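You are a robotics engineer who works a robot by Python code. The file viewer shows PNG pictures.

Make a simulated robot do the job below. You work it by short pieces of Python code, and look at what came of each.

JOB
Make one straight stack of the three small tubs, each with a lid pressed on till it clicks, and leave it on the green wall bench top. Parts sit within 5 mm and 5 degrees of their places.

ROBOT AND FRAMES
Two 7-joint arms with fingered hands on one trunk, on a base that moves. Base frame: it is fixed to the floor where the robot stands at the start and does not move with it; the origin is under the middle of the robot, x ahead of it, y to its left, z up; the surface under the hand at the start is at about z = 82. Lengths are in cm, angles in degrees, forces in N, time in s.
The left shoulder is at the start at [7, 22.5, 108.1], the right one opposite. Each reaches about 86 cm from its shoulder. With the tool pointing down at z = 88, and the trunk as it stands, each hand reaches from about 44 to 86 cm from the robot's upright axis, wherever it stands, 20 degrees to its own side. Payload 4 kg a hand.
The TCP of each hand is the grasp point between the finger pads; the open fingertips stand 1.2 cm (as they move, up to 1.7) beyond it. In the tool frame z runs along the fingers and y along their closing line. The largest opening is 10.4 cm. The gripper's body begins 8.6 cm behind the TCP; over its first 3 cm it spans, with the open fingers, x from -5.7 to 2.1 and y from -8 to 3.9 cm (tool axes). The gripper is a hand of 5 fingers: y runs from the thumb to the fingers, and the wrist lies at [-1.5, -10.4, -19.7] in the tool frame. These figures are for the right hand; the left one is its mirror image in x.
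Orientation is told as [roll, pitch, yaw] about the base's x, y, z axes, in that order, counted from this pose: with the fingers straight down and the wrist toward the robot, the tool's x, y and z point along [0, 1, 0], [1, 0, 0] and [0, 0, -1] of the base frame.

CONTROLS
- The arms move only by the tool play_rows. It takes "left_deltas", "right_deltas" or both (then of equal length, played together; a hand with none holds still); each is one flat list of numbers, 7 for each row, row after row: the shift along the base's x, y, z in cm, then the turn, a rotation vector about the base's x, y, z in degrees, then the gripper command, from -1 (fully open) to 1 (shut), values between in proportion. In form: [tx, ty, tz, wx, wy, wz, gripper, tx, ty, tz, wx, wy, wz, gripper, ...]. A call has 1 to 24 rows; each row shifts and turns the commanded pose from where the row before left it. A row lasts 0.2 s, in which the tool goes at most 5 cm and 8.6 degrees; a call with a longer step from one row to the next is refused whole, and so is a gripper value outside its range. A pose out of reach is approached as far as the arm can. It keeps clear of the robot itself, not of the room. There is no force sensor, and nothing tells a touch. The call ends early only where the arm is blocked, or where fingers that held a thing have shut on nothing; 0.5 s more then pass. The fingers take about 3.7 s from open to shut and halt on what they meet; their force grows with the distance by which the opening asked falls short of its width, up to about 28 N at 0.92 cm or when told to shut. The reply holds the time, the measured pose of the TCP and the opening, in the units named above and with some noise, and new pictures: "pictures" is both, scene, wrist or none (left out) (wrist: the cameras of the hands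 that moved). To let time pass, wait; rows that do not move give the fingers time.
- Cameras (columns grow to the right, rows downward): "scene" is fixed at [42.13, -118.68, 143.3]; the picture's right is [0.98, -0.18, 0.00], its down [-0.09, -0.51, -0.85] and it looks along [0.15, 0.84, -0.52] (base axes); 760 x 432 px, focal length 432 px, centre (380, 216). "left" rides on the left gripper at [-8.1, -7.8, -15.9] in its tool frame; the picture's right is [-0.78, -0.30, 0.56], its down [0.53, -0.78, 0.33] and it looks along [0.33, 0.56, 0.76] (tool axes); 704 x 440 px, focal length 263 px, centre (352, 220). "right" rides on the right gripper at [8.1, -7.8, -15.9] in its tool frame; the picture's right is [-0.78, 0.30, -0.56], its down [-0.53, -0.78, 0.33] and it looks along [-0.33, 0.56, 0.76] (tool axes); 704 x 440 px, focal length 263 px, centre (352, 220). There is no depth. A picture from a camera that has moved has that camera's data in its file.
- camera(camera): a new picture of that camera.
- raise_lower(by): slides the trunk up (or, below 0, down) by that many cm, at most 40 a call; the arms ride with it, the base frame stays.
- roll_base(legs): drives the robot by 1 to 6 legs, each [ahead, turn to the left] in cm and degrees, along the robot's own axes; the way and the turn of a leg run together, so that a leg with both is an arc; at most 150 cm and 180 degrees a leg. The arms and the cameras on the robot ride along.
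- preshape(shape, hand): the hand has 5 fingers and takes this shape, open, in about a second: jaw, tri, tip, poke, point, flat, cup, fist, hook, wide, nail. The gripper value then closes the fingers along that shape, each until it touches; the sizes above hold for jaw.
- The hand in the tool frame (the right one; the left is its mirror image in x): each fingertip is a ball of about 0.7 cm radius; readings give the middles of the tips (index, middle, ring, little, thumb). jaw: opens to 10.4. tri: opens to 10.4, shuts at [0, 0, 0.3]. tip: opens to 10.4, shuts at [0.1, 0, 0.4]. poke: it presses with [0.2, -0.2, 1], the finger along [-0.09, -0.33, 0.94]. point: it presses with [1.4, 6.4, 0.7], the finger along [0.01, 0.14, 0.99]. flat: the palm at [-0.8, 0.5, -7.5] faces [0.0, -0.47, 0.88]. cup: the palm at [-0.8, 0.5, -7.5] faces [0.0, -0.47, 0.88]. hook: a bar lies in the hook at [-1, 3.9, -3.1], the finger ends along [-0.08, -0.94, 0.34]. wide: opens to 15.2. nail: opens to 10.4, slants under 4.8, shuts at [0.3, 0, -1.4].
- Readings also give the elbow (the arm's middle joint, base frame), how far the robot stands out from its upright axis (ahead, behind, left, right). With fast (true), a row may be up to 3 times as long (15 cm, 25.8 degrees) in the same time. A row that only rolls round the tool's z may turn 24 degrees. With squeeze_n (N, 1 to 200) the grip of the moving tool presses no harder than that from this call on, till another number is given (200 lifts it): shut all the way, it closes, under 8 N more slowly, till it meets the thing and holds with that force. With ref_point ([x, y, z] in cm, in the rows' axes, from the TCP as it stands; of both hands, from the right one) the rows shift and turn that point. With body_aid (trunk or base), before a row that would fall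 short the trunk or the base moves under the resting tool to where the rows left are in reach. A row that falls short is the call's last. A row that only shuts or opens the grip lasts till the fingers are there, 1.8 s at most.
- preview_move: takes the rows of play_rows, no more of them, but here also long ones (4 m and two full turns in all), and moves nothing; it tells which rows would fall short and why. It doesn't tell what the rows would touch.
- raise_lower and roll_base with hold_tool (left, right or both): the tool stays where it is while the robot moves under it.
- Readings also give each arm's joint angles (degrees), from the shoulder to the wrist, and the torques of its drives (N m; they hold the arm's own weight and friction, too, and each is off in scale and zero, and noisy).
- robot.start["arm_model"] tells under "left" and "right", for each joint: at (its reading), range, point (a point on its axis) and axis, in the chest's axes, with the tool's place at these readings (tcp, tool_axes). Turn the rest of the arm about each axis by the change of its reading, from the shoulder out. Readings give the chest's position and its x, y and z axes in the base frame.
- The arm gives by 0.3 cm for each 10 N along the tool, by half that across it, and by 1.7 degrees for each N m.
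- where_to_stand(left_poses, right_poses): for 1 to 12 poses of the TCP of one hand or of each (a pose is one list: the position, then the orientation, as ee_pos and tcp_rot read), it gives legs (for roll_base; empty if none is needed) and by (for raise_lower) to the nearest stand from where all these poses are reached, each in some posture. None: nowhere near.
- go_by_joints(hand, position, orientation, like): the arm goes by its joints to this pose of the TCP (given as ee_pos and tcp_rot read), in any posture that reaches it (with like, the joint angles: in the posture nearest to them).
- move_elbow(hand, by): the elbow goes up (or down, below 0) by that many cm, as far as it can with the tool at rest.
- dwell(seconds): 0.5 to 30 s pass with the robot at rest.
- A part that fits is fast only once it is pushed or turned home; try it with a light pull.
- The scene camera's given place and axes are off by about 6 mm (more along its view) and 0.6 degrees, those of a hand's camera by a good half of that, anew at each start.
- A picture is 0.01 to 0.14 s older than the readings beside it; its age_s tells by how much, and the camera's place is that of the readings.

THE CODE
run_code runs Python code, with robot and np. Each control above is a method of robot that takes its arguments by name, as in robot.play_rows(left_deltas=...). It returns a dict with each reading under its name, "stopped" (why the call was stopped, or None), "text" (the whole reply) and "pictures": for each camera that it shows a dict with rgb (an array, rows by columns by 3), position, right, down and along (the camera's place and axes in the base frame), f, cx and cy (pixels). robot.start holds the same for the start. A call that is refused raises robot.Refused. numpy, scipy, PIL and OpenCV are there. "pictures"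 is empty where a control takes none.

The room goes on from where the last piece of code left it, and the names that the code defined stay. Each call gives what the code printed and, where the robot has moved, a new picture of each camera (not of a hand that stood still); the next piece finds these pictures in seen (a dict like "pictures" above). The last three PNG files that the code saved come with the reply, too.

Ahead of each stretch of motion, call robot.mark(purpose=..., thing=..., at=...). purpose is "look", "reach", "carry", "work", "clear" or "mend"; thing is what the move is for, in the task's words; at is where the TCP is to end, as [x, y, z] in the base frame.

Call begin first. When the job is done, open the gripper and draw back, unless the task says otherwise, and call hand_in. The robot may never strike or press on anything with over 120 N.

Request:
begin()

```text
The code runs in /workdir/runs/start0.
t: 0.0
left_ee_pos: [60.79, -5.45, 122.04]
left_tcp_rot: [0.0, 0.0, -0.1]
left_width: 10.35
left_shape: jaw
left_fingertips: [[-0.57, 5.76, 0.32], [1.05, 5.92, 0.43], [2.76, 6.0, 0.01], [4.3, 5.75, -1.89], [0.06, -5.87, 0.14]]
left_joint angles: [107.7, -16.4, -29.6, 43.2, 24.4, -111.3, 34.8]
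left_joint torques: [13.65, 1.47, 1.57, 3.34, -0.25, 0.3, 0.09]
left_elbow: [36.26, 12.34, 119.25]
right_ee_pos: [34.64, -45.28, 111.81]
right_tcp_rot: [0.0, 0.0, 0.1]
right_width: 10.41
right_shape: jaw
right_fingertips: [[0.56, 5.7, 0.23], [-1.1, 5.93, 0.47], [-2.85, 5.93, 0.0], [-4.26, 5.65, -1.91], [-0.09, -5.86, 0.26]]
right_joint angles: [9.9, 83.4, 47.3, 114.8, 93.1, -110.7, 21.3]
right_joint torques: [3.43, 11.47, 6.11, -0.56, -0.32, 0.67, -0.05]
right_elbow: [8.9, -55.5, 105.95]
trunk travel left (down, up): [-57.6, 36.4]
robot x, y, heading: [-0.15, -0.32, -0.0]
stands out: [68.4, 27.0, 30.8, 62.0]
chest position: [-0.02, -0.1, 108.06]
chest axes: [[1.0, 0.0, -0.0002], [0.0, 1.0, 0.0002], [0.0002, -0.0002, 1.0]]
at 0 s; pictures: scene, right, left
```

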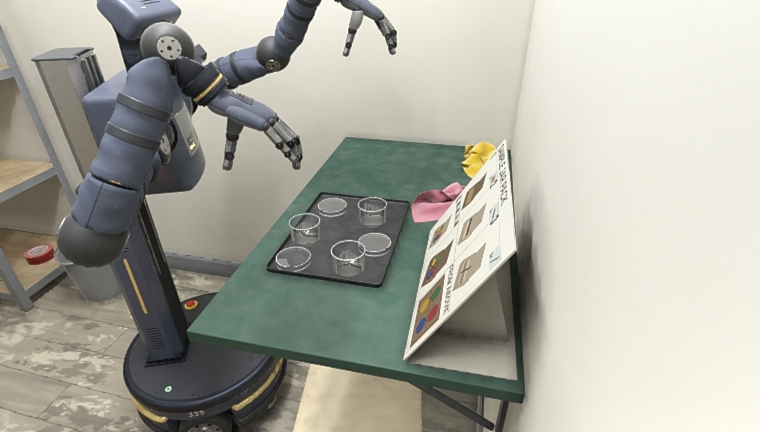

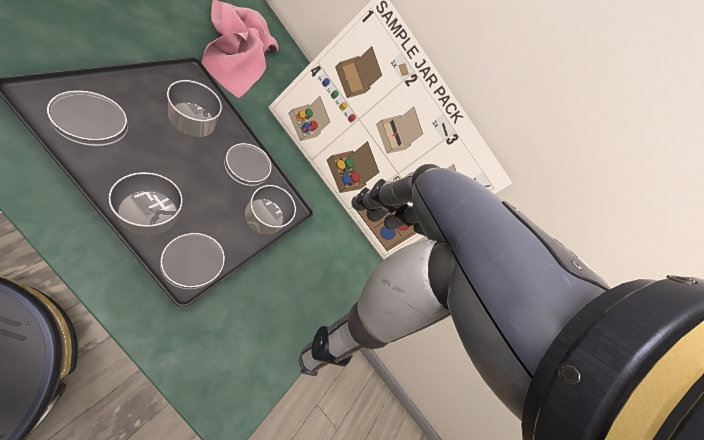

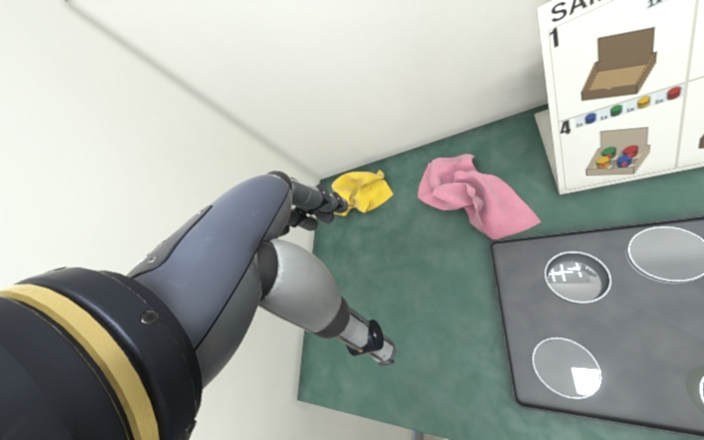

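```python
from PIL import Image
import cv2, json
S=robot.start
print(S.keys())
for k,p in S['pictures'].items():
    print(k,{a:(b if a!='rgb' else b.shape) for a,b in p.items()})
def crop(p,box,s,name):
    im=Image.fromarray(np.asarray(p['rgb']).astype(np.uint8)).crop(box)
    im=im.resize((im.width*s,im.height*s),Image.BICUBIC); im.save(name)
P0=S['pictures']
crop(P0['scene'],(250,180,430,300),6,'a.png')
crop(P0['right'],(0,40,330,320),4,'b.png')
crop(P0['left'],(480,200,704,440),4,'c.png')
print(S['arm_model'])
```

```text
dict_keys(['stopped', 'text', 't', 'left_ee_pos', 'left_tcp_rot', 'left_width', 'left_shape', 'left_fingertips', 'left_joint angles', 'left_joint torques', 'left_elbow', 'right_ee_pos', 'right_tcp_rot', 'right_width', 'right_shape', 'right_fingertips', 'right_joint angles', 'right_joint torques', 'right_elbow', 'trunk travel left (down, up)', 'robot x, y, heading', 'stands out', 'chest position', 'chest axes', 'pictures', 'arm_model'])
scene {'position': array([  42.13, -118.68,  143.3 ]), 'right': array([ 0.984 , -0.1782,  0.    ]), 'down': array([-0.0931, -0.5138, -0.8529]), 'along': array([ 0.152 ,  0.8392, -0.5221]), 'f': 431.9, 'cx': 380.0, 'cy': 216.0, 'age_s': 0.111, 'rgb': (432, 760, 3)}
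right {'position': array([ 26.74, -37.07, 127.61]), 'right': array([ 0.2967, -0.7759,  0.5568]), 'down': array([-0.776 , -0.5356, -0.333 ]), 'along': array([ 0.5566, -0.3332, -0.761 ]), 'f': 262.8, 'cx': 352.0, 'cy': 220.0, 'age_s': 0.019, 'rgb': (440, 704, 3)}
left {'position': array([ 52.88, -13.52, 137.97]), 'right': array([-0.2939, -0.7768, -0.5569]), 'down': array([-0.7774,  0.5333, -0.3335]), 'along': array([ 0.5561,  0.335 , -0.7606]), 'f': 262.8, 'cx': 352.0, 'cy': 220.0, 'age_s': 0.02, 'rgb': (440, 704, 3)}
{'left': {'at': [107.71, -16.44, -29.65, 43.24, 24.44, -111.3, 34.77], 'range': [[-66.0, 170.0], [-23.0, 147.0], [-147.0, 147.0], [2.0, 144.0], [-164.0, 164.0], [-115.0, 115.0], [-172.0, 172.0]], 'point': [[6.98, 15.53, 0.0], [6.98, 22.53, 0.0], [16.03, 19.73, 2.89], [36.34, 12.24, 11.21], [42.07, 7.28, 17.91], [50.35, -3.92, 33.73], [53.66, -3.92, 29.34]], 'axis': [[0.0, -1.0, 0.0002], [-0.3043, 0.0002, 0.9526], [-0.9136, 0.2829, -0.2919], [-0.0838, -0.8337, -0.5459], [-0.393, 0.531, -0.7507], [-0.4551, -0.8217, -0.343], [-0.6017, -0.0001, 0.7987]], 'slides': [False, False, False, False, False, False, False], 'tcp': [60.79, -5.42, 14.01], 'tool_axes': [[-0.0005, 1.0, -0.0002], [1.0, 0.0005, -0.0002], [-0.0002, -0.0002, -1.0]]}, 'right': {'at': [9.94, 83.39, 47.34, 114.8, 93.13, -110.7, 21.32], 'range': [[-66.0, 170.0], [-23.0, 147.0], [-147.0, 147.0], [2.0, 144.0], [-164.0, 164.0], [-115.0, 115.0], [-172.0, 172.0]], 'point': [[6.98, -15.47, 0.01], [6.98, -22.47, 0.01], [7.18, -32.31, -1.11], [8.72, -55.42, -2.05], [14.0, -53.93, 6.45], [24.19, -46.76, 23.46], [27.5, -46.76, 19.07]], 'axis': [[0.0, -1.0, 0.0002], [-0.985, 0.0, -0.1727], [0.0199, -0.9934, -0.1132], [-0.8406, -0.0779, 0.5361], [0.4831, 0.3399, 0.8069], [0.2907, -0.9316, 0.2184], [0.6018, 0.0005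, -0.7987]], 'slides': [False, False, False, False, False, False, False], 'tcp': [34.63, -45.25, 3.74], 'tool_axes': [[-0.0004, 1.0, 0.0004], [1.0, 0.0004, 0.0], [0.0, 0.0004, -1.0]]}}
at 0 s; pictures: a.png, b.png, c.png
```

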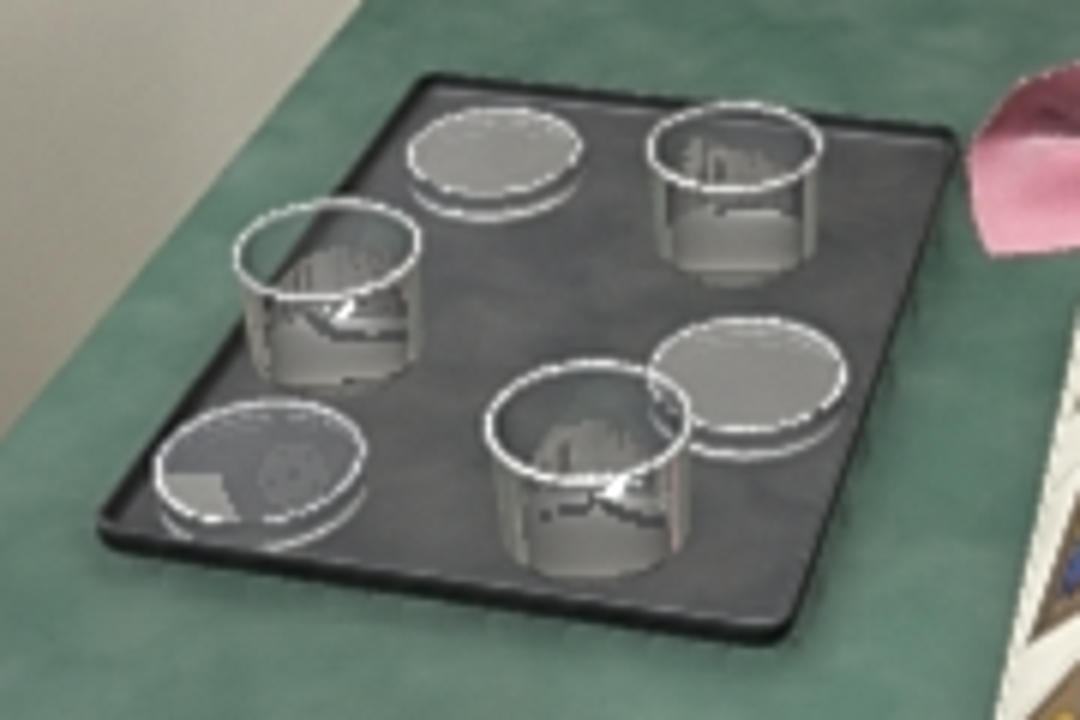

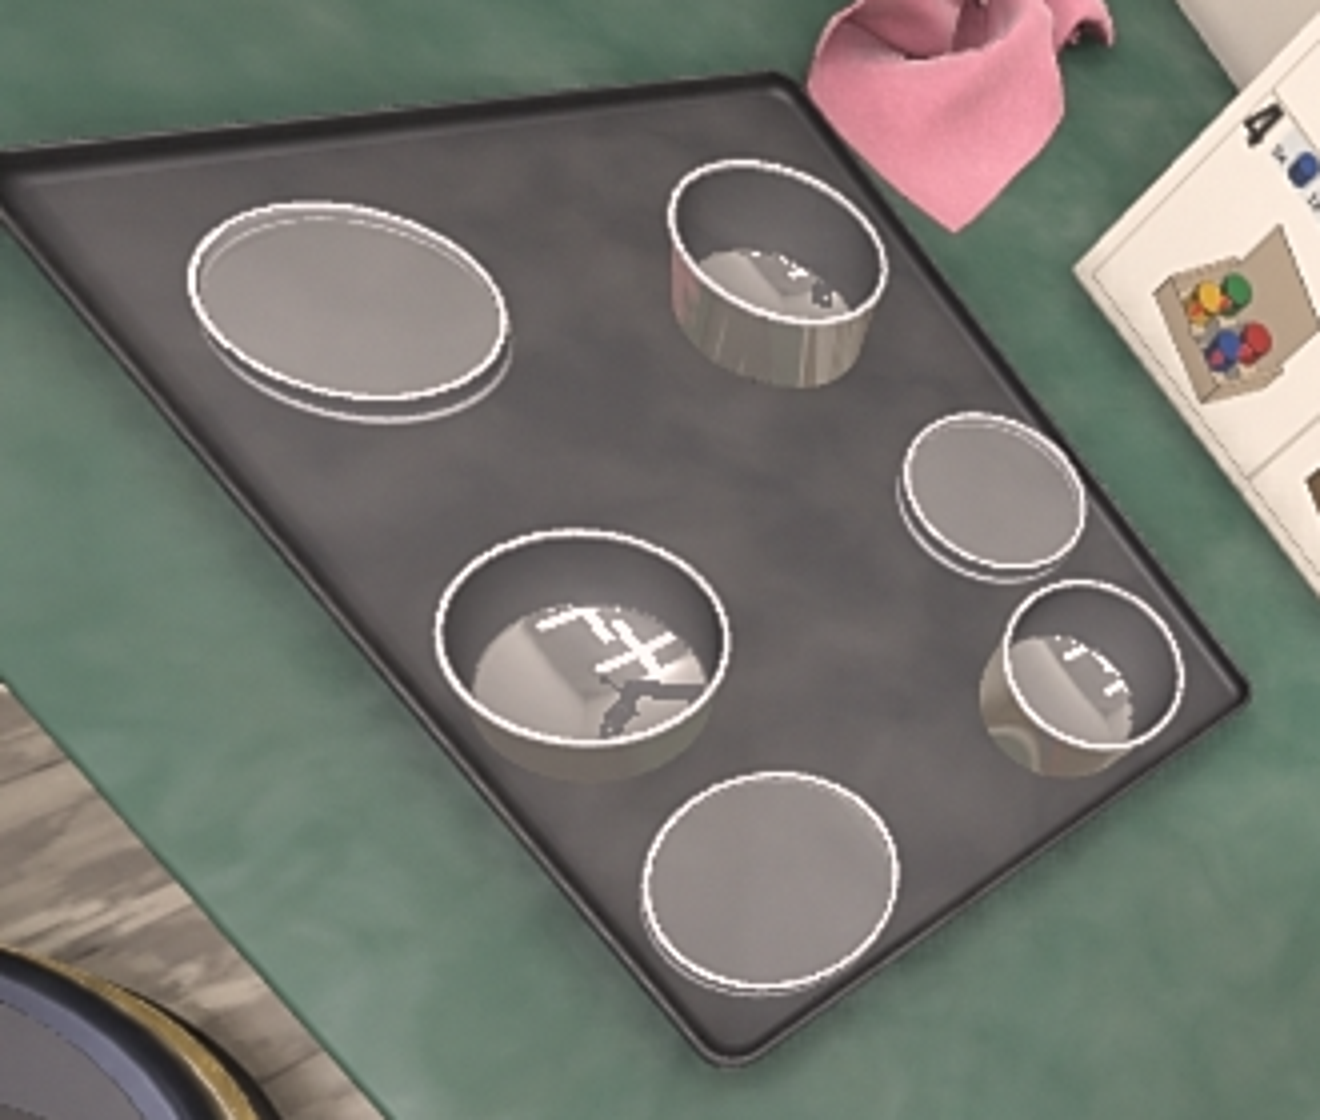

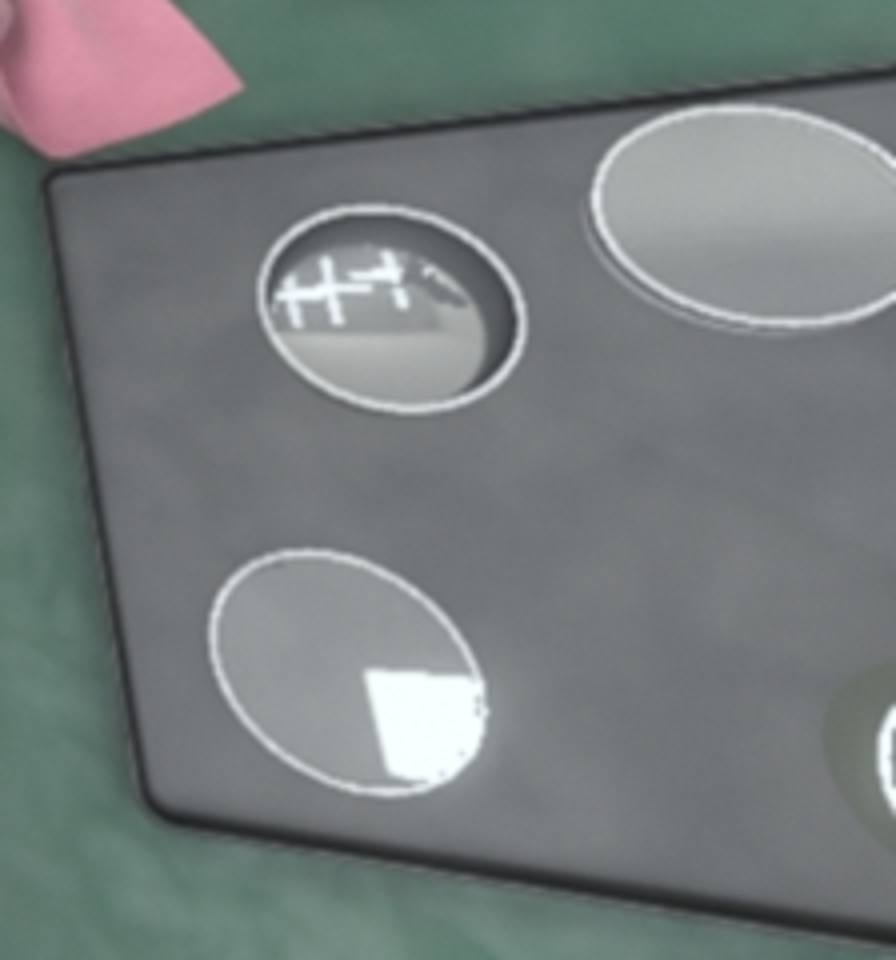

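```python
from scipy.optimize import least_squares
from scipy.ndimage import map_coordinates, gaussian_filter
from scipy.spatial.transform import Rotation as Rot
def proj(p,X):
    d=np.atleast_2d(X)-p['position']
    z=d@p['along']
    return np.stack([p['cx']+p['f']*(d@p['right'])/z, p['cy']+p['f']*(d@p['down'])/z],-1)
def ray(p,u,v):
    d=p['along']+p['right']*(u-p['cx'])/p['f']+p['down']*(v-p['cy'])/p['f']
    return d/np.linalg.norm(d)
def onz(p,u,v,z):
    d=ray(p,u,v); return p['position']+d*(z-p['position'][2])/d[2]
def tri(obs):
    A=np.zeros((3,3));b=np.zeros(3)
    for p,u,v in obs:
        d=ray(p,u,v);M=np.eye(3)-np.outer(d,d);A+=M;b+=M@p['position']
    X=np.linalg.solve(A,b)
    return X,[np.round(proj(p,X)[0]-[u,v],1) for p,u,v in obs]
sc=lambda x,y:(P0['scene'],250+x/6,180+y/6)
rr=lambda x,y:(P0['right'],x/4,40+y/4)
ll=lambda x,y:(P0['left'],480+x/4,200+y/4)
O={'L1':[sc(494,152),rr(348,300),ll(347,672)],
   'T1':[sc(735,146),rr(778,241),ll(392,308)],
   'L2':[sc(748,374),rr(994,490)],
   'T2':[sc(328,248),rr(583,637)],
   'T3':[sc(588,421),rr(1094,663)],
   'L3':[sc(260,461),rr(771,881)],
   'c1':[sc(952,131),rr(788,75),ll(47,175)],
   'c2':[sc(425,75),ll(152,815)],
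   'c3':[sc(785,632),rr(1248,690)],
   'c4':[sc(100,530),rr(722,1063)]}
for k,o in O.items():
    X,e=tri(o);print(k,X.round(2),e)
```

```text
L1 [ 47.87 -13.03  83.  ] [array([ 0.6, -1.4]), array([5.6, 4.5]), array([-2.1,  2.8])]
T1 [ 57.92 -21.56  87.12] [array([ 0.8, -1.5]), array([2.7, 3.5]), array([-1.8,  2.3])]
L2 [ 56.6  -32.73  82.62] [array([ 0.9, -0.9]), array([-0.5,  1.6])]
T2 [ 40.11 -25.92  86.23] [array([ 0.8, -0.5]), array([-0.7,  1.6])]
T3 [ 49.33 -40.4   86.67] [array([ 1.2, -0.9]), array([-0.7,  1.9])]
L3 [ 36.77 -34.94  82.28] [array([ 0.6, -0.3]), array([-0.4,  0.9])]
c1 [ 69.45 -14.81  83.  ] [array([ 0.8, -1.6]), array([1.2, 3.4]), array([-0.9,  1. ])]
c2 [45.35 -4.49 82.3 ] [array([1.3, 0.1]), array([1.2, 2.8])]
c3 [ 55.41 -48.02  82.  ] [array([ 1.4, -1.1]), array([-0.6,  1.7])]
c4 [ 30.68 -37.17  81.45] [array([ 0.8, -0.2]), array([-0.6,  1.3])]
at 0 s; pictures: none, as the robot has not moved
```

```python
def circ(c,r,n=90):
    a=np.linspace(0,2*np.pi,n,endpoint=False)
    return np.stack([c[0]+r*np.cos(a),c[1]+r*np.sin(a),np.full(n,c[2])],-1)
def gray(p): 
    return np.asarray(p['rgb']).astype(float).mean(2)
def ridge(p,uv,w=3.0,thr=12,sig=0.5):
    g=gaussian_filter(gray(p),sig);H,W=g.shape
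    t=np.roll(uv,-1,0)-np.roll(uv,1,0);t/=np.linalg.norm(t,axis=1)[:,None]
    nn=np.stack([t[:,1],-t[:,0]],-1)
    s=np.arange(-w,w+.01,0.1);out=[]
    for q,n in zip(uv,nn):
        if not(w+2<q[0]<W-w-2 and w+2<q[1]<H-w-2): continue
        f=lambda ss:map_coordinates(g,[q[1]+ss*n[1]-.5,q[0]+ss*n[0]-.5],order=3,prefilter=False)
        c=f(s);r=c-np.maximum(f(s-1.8),f(s+1.8));r2=c-0.5*(f(s-1.5)+f(s+1.5))
        i=np.argmax(r2)
        if r[i]>thr and 0<i<len(s)-1: out.append(q+s[i]*n)
    return np.array(out).reshape(-1,2)
def ell(box,n=90):
    (x,y),(a,b),th=box;t=np.linspace(0,2*np.pi,n,endpoint=False);th=np.radians(th)
    return np.stack([x+a/2*np.cos(t)*np.cos(th)-b/2*np.sin(t)*np.sin(th),y+a/2*np.cos(t)*np.sin(th)+b/2*np.sin(t)*np.cos(th)],-1)
def fitz(p,pts,z):
    X=np.array([onz(p,u,v,z) for u,v in pts])[:,:2]
    f=lambda q:np.linalg.norm(X-q[:2],axis=1)-q[2]
    r=least_squares(f,[*X.mean(0),3.5],loss='soft_l1',f_scale=0.04)
    return r.x,np.median(abs(r.fun))
RP={}
for k in ['L1','T1','L2','T2','T3','L3']:
    X,_=tri(O[k])
    for cam in P0:
        p=P0[cam]
        ob=[o for o in O[k] if o[0] is p]
        if ob: c=onz(p,ob[0][1],ob[0][2],X[2])
        elif k=='L2': c=onz(p,480+770/4,200+214/4,X[2])
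        else: continue
        r=3.75
        for w in (4,3,2,1.5):
            pts=ridge(p,proj(p,circ(c,r)),w if cam!='scene' else min(w,2),thr=8)
            q,e=fitz(p,pts,X[2]);c=np.array([q[0],q[1],X[2]]);r=q[2]
        RP[k,cam]=pts;print(k,cam,len(pts),c.round(2),round(r,2),round(e,3))
def adj(p,q):
    R=Rot.from_rotvec(np.radians(q[3:6])).as_matrix()
    d=dict(p);d['position']=p['position']+q[:3]
    for a in('right','down','along'):d[a]=R@p[a]
    return d
def cres(p,pts,c,r):
    d=p['along']+np.outer((pts[:,0]-p['cx'])/p['f'],p['right'])+np.outer((pts[:,1]-p['cy'])/p['f'],p['down'])
    X=p['position']+d*((c[2]-p['position'][2])/d[:,2])[:,None]
    v=X[:,:2]-c[:2];v/=np.linalg.norm(v,axis=1)[:,None]
    Y=np.c_[c[:2]+r*v,np.full(len(v),c[2])];T=np.c_[-v[:,1],v[:,0],np.zeros(len(v))]
    a=proj(p,Y);t=proj(p,Y+0.01*T)-a;t/=np.linalg.norm(t,axis=1)[:,None]
    e=pts-a
    return e[:,0]*t[:,1]-e[:,1]*t[:,0]
names=['L1','L2','L3','T1','T2','T3'];cams=['scene','right','left']
def res(x):
    out=[]
    C={c:adj(P0[c],x[16+6*i:22+6*i]) for i,c in enumerate(cams)}
    for (k,cam),pts in RP.items():
        i=names.index(k);z,r=(x[12],x[13]) if k[0]=='L' else (x[14],x[15])
        out.append(cres(C[cam],pts,np.array([x[2*i],x[2*i+1],z]),r)/0.4)
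    for i,c in enumerate(cams):
        s=0.5 if c=='scene' else 0.25
        out.append(x[16+6*i:22+6*i]/s)
    return np.concatenate(out)
x0=np.r_[np.concatenate([tri(O[k])[0][:2] for k in names]),83,3.8,86.6,3.7,np.zeros(18)]
F=least_squares(res,x0,loss='soft_l1');x=F.x
sd=np.sqrt(np.diag(np.linalg.inv(F.jac.T@F.jac)))
for i,k in enumerate(names):print(k,x[2*i:2*i+2].round(2),sd[2*i:2*i+2].round(2))
print(x[12:16].round(2),sd[12:16].round(2));print(x[16:].reshape(3,6).round(2),np.std(F.fun))
```

```text
L1 scene 57 [ 47.62 -13.63  83.  ] 3.78 0.05
L1 right 90 [ 48.21 -12.36  83.  ] 3.97 0.011
L1 left 72 [ 48.3  -13.37  83.  ] 3.9 0.004
T1 scene 90 [ 57.57 -22.3   87.12] 3.66 0.033
T1 right 90 [ 58.3  -21.07  87.12] 3.76 0.007
T1 left 90 [ 58.27 -21.81  87.12] 3.66 0.003
L2 scene 72 [ 56.29 -32.97  82.62] 3.85 0.034
L2 right 90 [ 57.13 -32.8   82.62] 3.98 0.018
L2 left 68 [ 56.81 -33.54  82.62] 3.9 0.01
T2 scene 87 [ 39.86 -26.14  86.23] 3.71 0.029
T2 right 90 [ 40.54 -25.98  86.23] 3.83 0.003
T3 scene 87 [ 49.07 -40.67  86.67] 3.69 0.024
T3 right 90 [ 49.79 -40.45  86.67] 3.79 0.013
L3 scene 87 [ 36.63 -34.96  82.28] 3.87 0.028
L3 right 90 [ 37.16 -35.03  82.28] 4.03 0.012
L1 [ 48.03 -13.39] [0.3  0.32]
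L2 [ 56.47 -33.4 ] [0.3  0.27]
L3 [ 37.01 -35.52] [0.27 0.26]
T1 [ 57.99 -21.85] [0.31 0.3 ]
T2 [ 40.25 -26.85] [0.27 0.28]
T3 [ 49.34 -40.8 ] [0.28 0.26]
[83.44  3.87 87.34  3.68] [0.48 0.02 0.46 0.02]
[[ 0.4   0.13  0.19  0.17  0.46 -0.26]
 [ 0.15 -0.27 -0.6  -0.14 -0.13 -0.19]
 [-0.36  0.19  0.28 -0.23 -0.08 -0.07]] 0.35386276684968915
at 0 s; pictures: none, as the robot has not moved
```

```python
C0={c:adj(P0[c],x[16+6*i:22+6*i]) for i,c in enumerate(cams)}
pos={k:np.r_[x[2*i:2*i+2],x[12] if k[0]=='L' else x[14]] for i,k in enumerate(names)}
def overlay(p,curves,box,s,name):
    im=np.array(Image.fromarray(np.asarray(p['rgb']).astype(np.uint8)).crop(box).resize(((box[2]-box[0])*s,(box[3]-box[1])*s),Image.BICUBIC))
    for X,col in curves:
        for u,v in proj(p,X):
            cv2.circle(im,(int(round((u-box[0])*s-.5)),int(round((v-box[1])*s-.5))),1,col,-1)
    Image.fromarray(im).save(name)
# lower ring of lids
for k,cam in [('L1','right'),('L2','right'),('L1','scene'),('L2','scene'),('L3','scene')]:
    p=C0[cam];g=gray(p);best=[]
    for h in np.arange(0.5,1.5,0.02):
        for r in np.arange(3.7,4.1,0.02):
            X=circ(pos[k]-[0,0,h],r);d=p['position'][:2]-pos[k][:2];d/=np.linalg.norm(d)
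            X=X[((X[:,:2]-pos[k][:2])@d)>0.5*r];uv=proj(p,X)
            best.append((map_coordinates(g,[uv[:,1]-.5,uv[:,0]-.5],order=1).mean(),h,r))
    print(k,cam,np.round(max(best),2))
for nm,(u,v) in {'bench fr':(188,331),'bench br':(523,393),'bench fl':(346,138),'sign front':(405,360)}.items(): print(nm,onz(C0['scene'],u,v,82.1).round(1))
for k in ['c1','c2','c3','c4']:
    o=[([C0[c] for c in cams if P0[c] is p][0],u,v) for p,u,v in O[k]];print(k,tri(o))
cur=[]
for k in names:
    cur.append((circ(pos[k],3.87 if k[0]=='L' else 3.68,40),(255,0,0)))
    cur.append((circ([*pos[k][:2],82.45],3.87 if k[0]=='L' else 3.68,40),(0,255,0)))
overlay(C0['right'],cur,(0,40,330,320),4,'b.png');overlay(C0['scene'],cur,(250,180,430,300),6,'a.png')
print(robot.where_to_stand(right_poses=[[37,-35.5,83.5,0,0,22],[49.3,-40.8,87,0,0,22],[56.5,-33.4,83.5,0,0,30],[58,-21.8,87,0,0,30],[48,-13.4,83.5,0,0,25],[40.2,-26.8,87,0,0,25],[40,-54,86,0,0,10],[40,-54,100,0,0,10]]))
print(robot.preview_move(right_deltas=[2.4,9.8,-18,0,0,22,-1, 0,0,-10.3,0,0,0,-1, 12.3,-5.3,4,0,0,0,-1, -9,-13,0,0,0,0,-1, 0,0,14,0,0,0,-1, 0,27,-14,0,0,0,-1])['text'])
```

```text
L1 right [186.35   0.5    3.7 ]
L2 right [203.68   0.5    3.7 ]
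L1 scene [164.07   1.36   3.7 ]
L2 scene [156.45   1.34   3.8 ]
L3 scene [124.76   1.1    4.04]
bench fr [ 16.7 -53.8  82.1]
bench br [ 73.1 -78.5  82.1]
bench fl [58.1 40.3 82.1]
sign front [ 55.8 -68.3  82.1]
c1 (array([ 69.45185257, -15.1305229 ,  83.14732328]), [array([-0.2, -0.2]), array([-0.4,  0.5]), array([-0.2, -0.7])])
c2 (array([45.46401413, -4.63674502, 83.11749835]), [array([0.2, 0. ]), array([0.2, 0.4])])
c3 (array([ 55.32836048, -48.21293639,  82.48626973]), [array([ 0.3, -0.2]), array([-0.1,  0.4])])
c4 (array([ 30.92151214, -37.52484301,  82.49624507]), [array([ 0.1, -0. ]), array([-0.1,  0.2])])
{'stopped': None, 'text': 'legs: []\nby: 0.0', 'legs': [], 'by': 0.0, 'pictures': {}}
every row is in reach
right fingertips at the last pose, as now bent (base frame): [[45.5, -24.0, 87.2], [46.2, -25.6, 87.1], [46.9, -27.2, 87.5], [47.2, -28.6, 89.4], [34.9, -29.0, 87.3]]
at 0 s; pictures: scene, b.png, a.png
```

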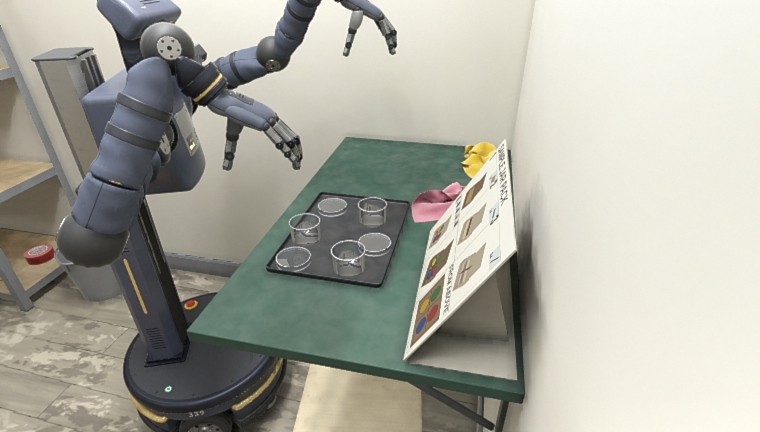

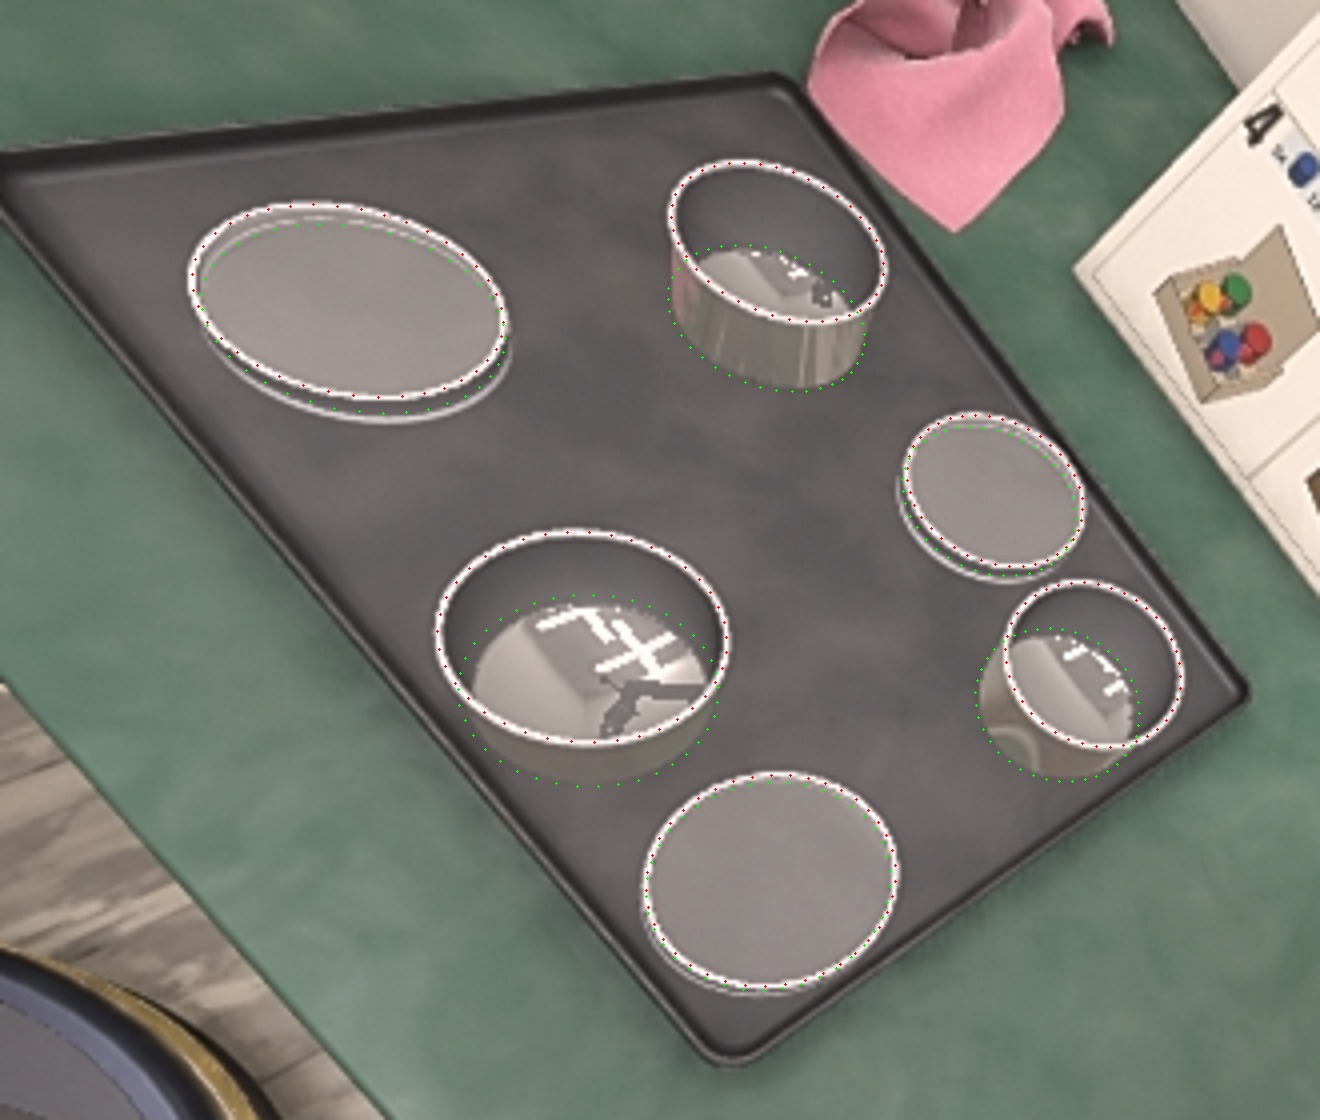

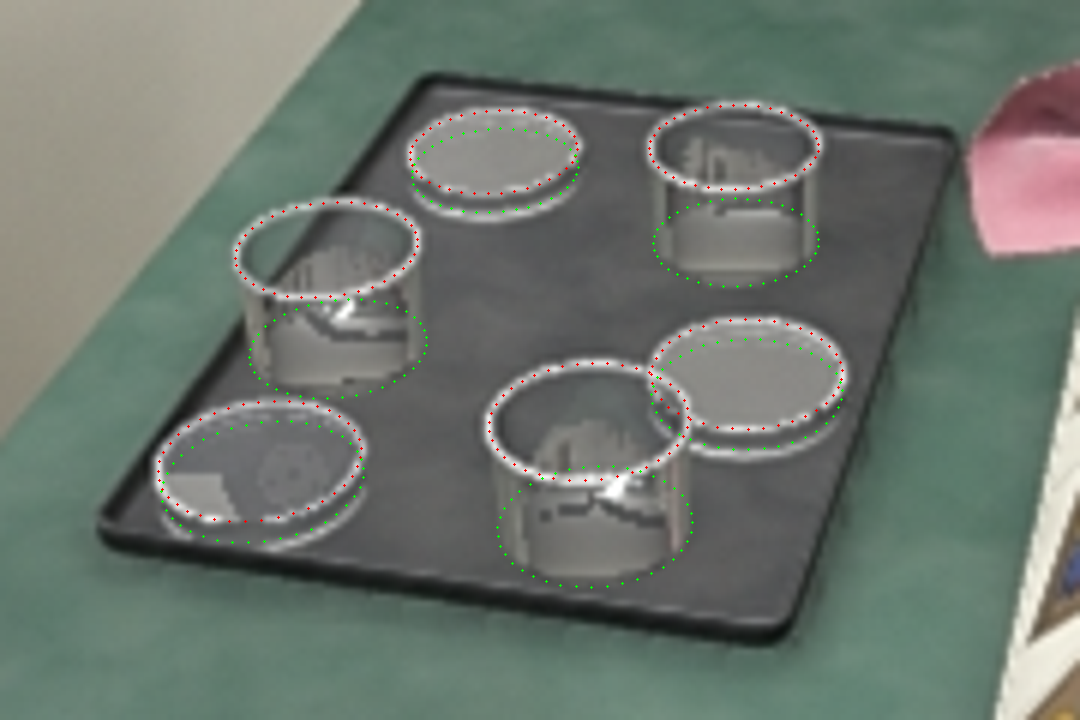

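```python
R0=np.array([[0,1,0],[1,0,0],[0,0,-1.]]).T
def Rof(rpy): return Rot.from_euler('xyz',rpy,degrees=True).as_matrix()
def gw(w): return float(np.clip(1-w/5.2,-1,1))
cmd={'p':np.array(S['right_ee_pos'],float),'R':Rof(S['right_tcp_rot']),'g':-1.0}
LOG=[]
def show(r):
    print('t',r['t'],'stop',r['stopped'],'pos',r['right_ee_pos'],'rot',r['right_tcp_rot'],'w',r['right_width'],'cmd',cmd['p'].round(2))
    print('  tips',r['right_fingertips']);print('  q',r['right_joint angles'],'tau',r['right_joint torques'],'chest',r['chest position'])
def rows_for(way,step=3.5,rstep=7,ease=True):
    # way: list of (pos,rpy or None,g or None)
    p,R,g=cmd['p'].copy(),cmd['R'].copy(),cmd['g'];rows=[]
    for w in way:
        P=np.array(w[0],float);Rn=R if w[1] is None else Rof(w[1]);gn=g if w[2] is None else w[2]
        st=w[3] if len(w)>3 else step
        rv=Rot.from_matrix(Rn@R.T).as_rotvec(degrees=True)
        n=int(max(1,np.ceil(np.linalg.norm(P-p)/st-1e-6),np.ceil(np.linalg.norm(rv)/rstep)))
        for i in range(n): rows.append([*((P-p)/n),*(rv/n),gn])
        p,R,g=P,Rn,gn
    return rows,p,R,g
def go(way,pictures='both',**kw):
    rows,p,R,g=rows_for(way)
    assert len(rows)<=24,len(rows)
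    r=robot.play_rows(right_deltas=[float(v) for row in rows for v in row],pictures=pictures,**kw)
    cmd.update(p=p,R=R,g=g);LOG.append(r);show(r)
    if r['stopped']: print(r['text'])
    return r
robot.mark(purpose='reach',thing='first lid',at=[37,-35.4,83.9])
r=robot.preshape(shape='tri',hand='right');show(r)
r1=go([([36.9,-35.3,92],[0,0,20],gw(9.3))])
print(r1['text'])
```

```text
t 0.9 stop None pos [34.63, -45.28, 111.81] rot [0.1, 0.0, 0.1] w 10.19 cmd [ 34.64 -45.28 111.81]
  tips [[0.82, 5.83, 0.3], [-0.93, 5.88, 0.31], [-2.45, -0.75, -5.08], [-3.6, -1.0, -5.49], [-0.09, -5.86, 0.26]]
  q [9.9, 83.4, 47.3, 114.8, 93.1, -110.7, 21.3] tau [3.49, 11.77, 6.12, -0.68, -0.29, 0.61, 0.07] chest [-0.03, -0.1, 108.06]
t 2.8 stop None pos [36.84, -35.28, 91.94] rot [0.1, 0.0, 19.9] w 9.37 cmd [ 36.9 -35.3  92. ]
  tips [[0.92, 5.48, 0.37], [-0.85, 5.38, 0.42], [-2.52, -0.77, -5.46], [-3.62, -0.78, -6.19], [-0.04, -5.42, 0.27]]
  q [-6.7, 58.4, 35.9, 136.5, 77.4, -94.6, 9.6] tau [3.35, 8.83, 6.29, 0.94, -0.07, 0.61, 0.0] chest [0.1, -0.08, 108.06]
t: 2.8
left_ee_pos: [60.8, -5.48, 122.03]
left_tcp_rot: [0.0, 0.0, -0.1]
left_width: 10.35
left_shape: jaw
left_fingertips: [[-0.57, 5.76, 0.32], [1.05, 5.92, 0.43], [2.76, 6.0, 0.01], [4.3, 5.75, -1.89], [0.06, -5.87, 0.14]]
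left_joint angles: [108.0, -16.5, -29.6, 42.8, 24.5, -111.1, 34.7]
left_joint torques: [13.43, 1.13, 2.41, 3.7, -0.25, 0.34, 0.15]
left_elbow: [36.39, 12.38, 119.4]
right_ee_pos: [36.84, -35.28, 91.94]
right_tcp_rot: [0.1, 0.0, 19.9]
right_width: 9.37
right_shape: tri
right_fingertips: [[0.92, 5.48, 0.37], [-0.85, 5.38, 0.42], [-2.52, -0.77, -5.46], [-3.62, -0.78, -6.19], [-0.04, -5.42, 0.27]]
right_joint angles: [-6.7, 58.4, 35.9, 136.5, 77.4, -94.6, 9.6]
right_joint torques: [3.35, 8.83, 6.29, 0.94, -0.07, 0.61, 0.0]
right_elbow: [6.47, -51.34, 91.92]
right joints allow a turn about the tool's z of: [20.0, -200.0]
trunk travel left (down, up): [-57.6, 36.4]
robot x, y, heading: [-0.15, -0.32, -0.0]
stands out: [68.5, 27.0, 30.8, 59.0]
chest position: [0.1, -0.08, 108.06]
chest axes: [[1.0, 0.0, -0.0001], [0.0, 1.0, 0.0002], [0.0001, -0.0002, 1.0]]
at 3 s; pictures: scene, right
```

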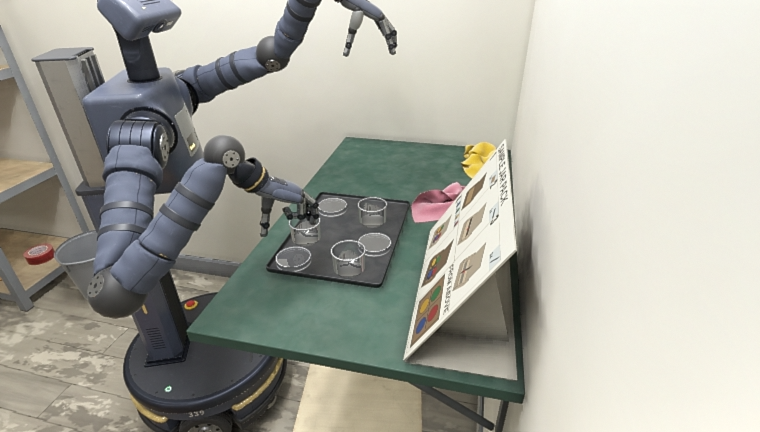

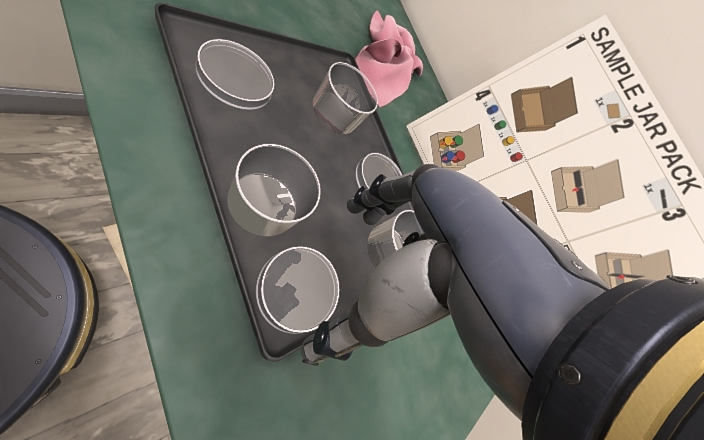

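```python
VIEWS=[dict(cam=c,p=P0[c],pts={k:RP[k,c] for k in names if (k,c) in RP}) for c in cams]
def adjc(p,q):
    # q in the camera's own axes
    B=np.stack([p['right'],p['down'],p['along']],1)
    U,_,Vt=np.linalg.svd(B);B=U@Vt
    B2=B@Rot.from_rotvec(np.radians(q[3:6])).as_matrix()
    d=dict(p);d['position']=p['position']+B@q[:3];d['right'],d['down'],d['along']=B2.T
    return d
CAL={c:np.zeros(6) for c in cams}
G=dict(zL=83.44,rL=3.87,zT=87.34,rT=3.68)
def track(p,c,r,ws=(5,3,2,1.5),thr=10,mask=None,fixr=False):
    c=np.array(c,float)
    for w in ws:
        pts=ridge(p,proj(p,circ(c,r,120)),w,thr=thr)
        if mask is not None: pts=pts[mask(pts)]
        q,e=fitz(p,pts,c[2]);c[:2]=q[:2];r=q[2]
    e=cres(p,pts,c,r);pts=pts[abs(e)<0.7]
    return pts,c,r
def bundle():
    nv=len(VIEWS)
    def res(x):
        out=[]
        for j,V in enumerate(VIEWS):
            i=cams.index(V['cam']);p=adjc(V['p'],x[16+6*i:22+6*i]+x[34+6*j:40+6*j])
            for k,pts in V['pts'].items():
                n=names.index(k);z,r=(x[12],x[13]) if k[0]=='L' else (x[14],x[15])
                out.append(cres(p,pts,np.array([x[2*n],x[2*n+1],z]),r)/(0.6 if k[0]=='L' else 0.4))
            out.append(x[34+6*j:40+6*j]/np.array([.03]*3+[.06]*3))
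        for i,c in enumerate(cams): out.append(x[16+6*i:22+6*i]/(0.5 if c=='scene' else 0.25))
        return np.concatenate(out)
    x0=np.r_[np.concatenate([pos[k][:2] for k in names]),G['zL'],G['rL'],G['zT'],G['rT'],np.concatenate([CAL[c] for c in cams]),np.zeros(6*nv)]
    F=least_squares(res,x0,loss='soft_l1',f_scale=2);x=F.x;sd=np.sqrt(np.diag(np.linalg.inv(F.jac.T@F.jac)))
    G.update(zL=x[12],rL=x[13],zT=x[14],rT=x[15])
    for i,k in enumerate(names): pos[k]=np.r_[x[2*i:2*i+2],x[12] if k[0]=='L' else x[14]];print(k,pos[k].round(2),sd[2*i:2*i+2].round(2))
    for i,c in enumerate(cams): CAL[c]=x[16+6*i:22+6*i];print(c,CAL[c].round(2),sd[16+6*i:22+6*i].round(2))
    print(x[12:16].round(3),sd[12:16].round(3),np.std(F.fun))
def addview(p,cam,ks):
    pc=adjc(p,CAL[cam]);d={}
    for k in ks:
        pts,c,r=track(pc,pos[k],G['r'+k[0]]);print(k,len(pts),c.round(2),round(r,2));d[k]=pts
    VIEWS.append(dict(cam=cam,p=p,pts=d))
bundle()
addview(seen['right'],'right',['L1','L3','T1','T2'])
bundle()
crop(seen['right'],(210,130,430,380),5,'a.png')
crop(seen['right'],(180,25,390,145),6,'b.png')
```

```text
L1 [ 48.08 -13.37  83.5 ] [0.24 0.25]
L2 [ 56.51 -33.39  83.5 ] [0.25 0.21]
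L3 [ 37.06 -35.51  83.5 ] [0.22 0.2 ]
T1 [ 58.04 -21.84  87.39] [0.26 0.23]
T2 [ 40.31 -26.83  87.39] [0.22 0.21]
T3 [ 49.39 -40.79  87.39] [0.23 0.2 ]
scene [ 0.41 -0.31  0.11  0.09 -0.03  0.55] [0.34 0.31 0.43 0.09 0.16 0.12]
right [-0.    0.13  0.61 -0.09  0.18  0.1 ] [0.19 0.2  0.25 0.13 0.13 0.14]
left [-0.23  0.16 -0.36  0.12  0.14 -0.03] [0.24 0.21 0.25 0.17 0.18 0.15]
[83.497  3.873 87.388  3.676] [0.363 0.022 0.345 0.02 ] 0.2762962271399766
L1 120 [ 48.04 -13.48  83.5 ] 3.88
L3 115 [ 36.97 -35.64  83.5 ] 3.89
T1 113 [ 57.95 -22.01  87.39] 3.67
T2 120 [ 40.26 -26.95  87.39] 3.69
L1 [ 48.11 -13.64  83.71] [0.18 0.16]
L2 [ 56.51 -33.57  83.71] [0.19 0.16]
L3 [ 37.14 -35.67  83.71] [0.16 0.14]
T1 [ 58.02 -22.06  87.57] [0.19 0.16]
T2 [ 40.37 -27.03  87.57] [0.16 0.14]
T3 [ 49.42 -40.93  87.57] [0.17 0.15]
scene [ 0.5  -0.37  0.31  0.09 -0.06  0.56] [0.29 0.25 0.27 0.09 0.15 0.11]
right [ 0.12  0.1   0.71 -0.01  0.27  0.04] [0.15 0.14 0.23 0.11 0.09 0.12]
left [-0.05  0.09 -0.42  0.14  0.16 -0.09] [0.18 0.18 0.24 0.17 0.18 0.14]
[83.706  3.859 87.572  3.664] [0.268 0.01  0.263 0.009] 0.28668465578646035
at 3 s; pictures: a.png, b.png
```

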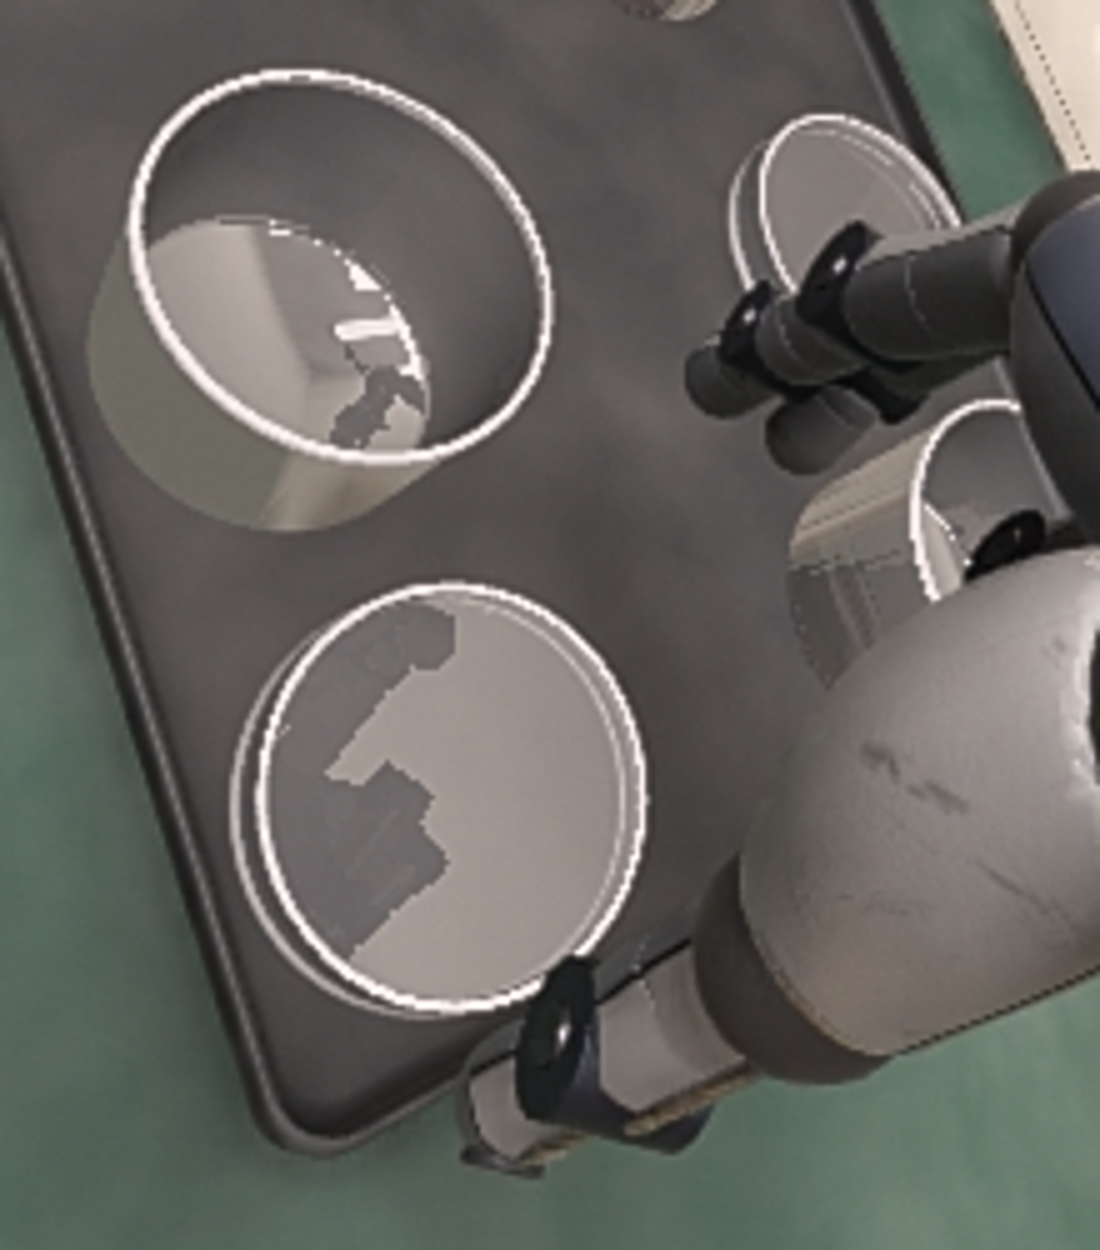

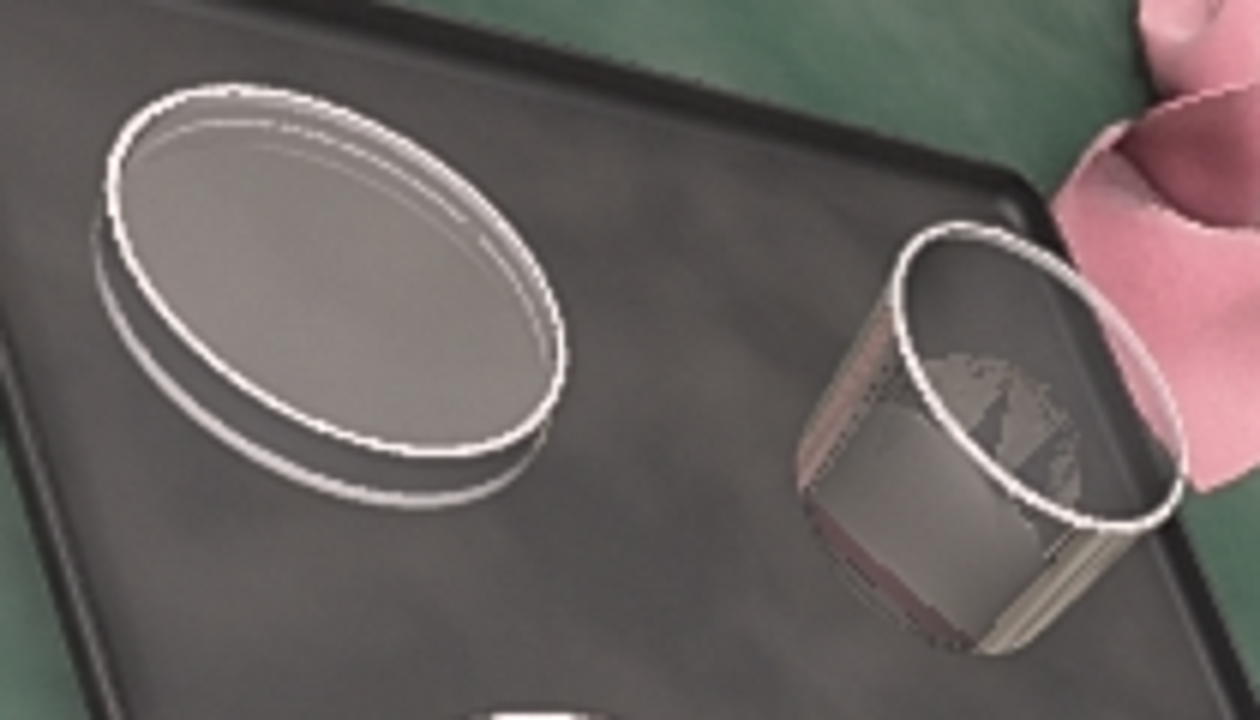

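```python
def Rtool(r): return Rof(r['right_tcp_rot'])@R0
def tipsW(r): return np.array(r['right_ee_pos'])+np.array(r['right_fingertips'])@Rtool(r).T
def ball(p,c,rad=0.7,n=30):
    d=c-p['position'];d/=np.linalg.norm(d);a=np.cross(d,[0,0,1]);a/=np.linalg.norm(a);b=np.cross(d,a)
    t=np.linspace(0,2*np.pi,n);return c+rad*(np.outer(np.cos(t),a)+np.outer(np.sin(t),b))
p=seen['right'];pc=adjc(p,CAL['right']);T=tipsW(r1)
print(proj(p,T),proj(pc,T))
ims=[]
for pp in (p,pc):
    row=[]
    for box in [(335,185,395,235),(290,325,350,375)]:
        overlay(pp,[(ball(pp,T[i]),(255,0,0)) for i in (0,1,4)],box,10,'t.png');row.append(np.array(Image.open('t.png')))
    ims.append(np.hstack(row))
Image.fromarray((255*(np.vstack(ims)/255.)**0.6).astype(np.uint8)).save('a.png')
def ortho(p,z,c,half,s,name,curves=()):
    n=int(2*half*s);ii,jj=np.mgrid[0:n,0:n]
    X=np.stack([c[0]+half-(ii+.5)/s,c[1]+half-(jj+.5)/s,np.full(ii.shape,z)],-1).reshape(-1,3)
    uv=proj(p,X).reshape(n,n,2).astype(np.float32)-.5
    im=cv2.remap(np.asarray(p['rgb']).astype(np.uint8),uv[...,0],uv[...,1],cv2.INTER_CUBIC)
    for Y,col in curves:
        for q in Y: cv2.circle(im,(int((c[1]+half-q[1])*s),int((c[0]+half-q[0])*s)),1,col,-1)
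    Image.fromarray(im).save(name)
off=pos['L3']-np.array(r1['right_ee_pos'])
ortho(pc,83.2,pos['L3'],10,45,'b.png',[(circ(T[i]+off,0.7,30),(255,0,0)) for i in (0,1,4)])
```

```text
[[358.41062345 207.49801162]
 [373.50617401 219.84680279]
 [430.34900669 283.97652142]
 [453.12828042 290.95501348]
 [321.29958038 347.30826266]] [[355.85268266 205.78884705]
 [371.47383625 218.56814052]
 [430.62374897 285.05730942]
 [454.47038911 292.33639229]
 [316.66745255 351.43468254]]
at 3 s; pictures: t.png, a.png, b.png
```

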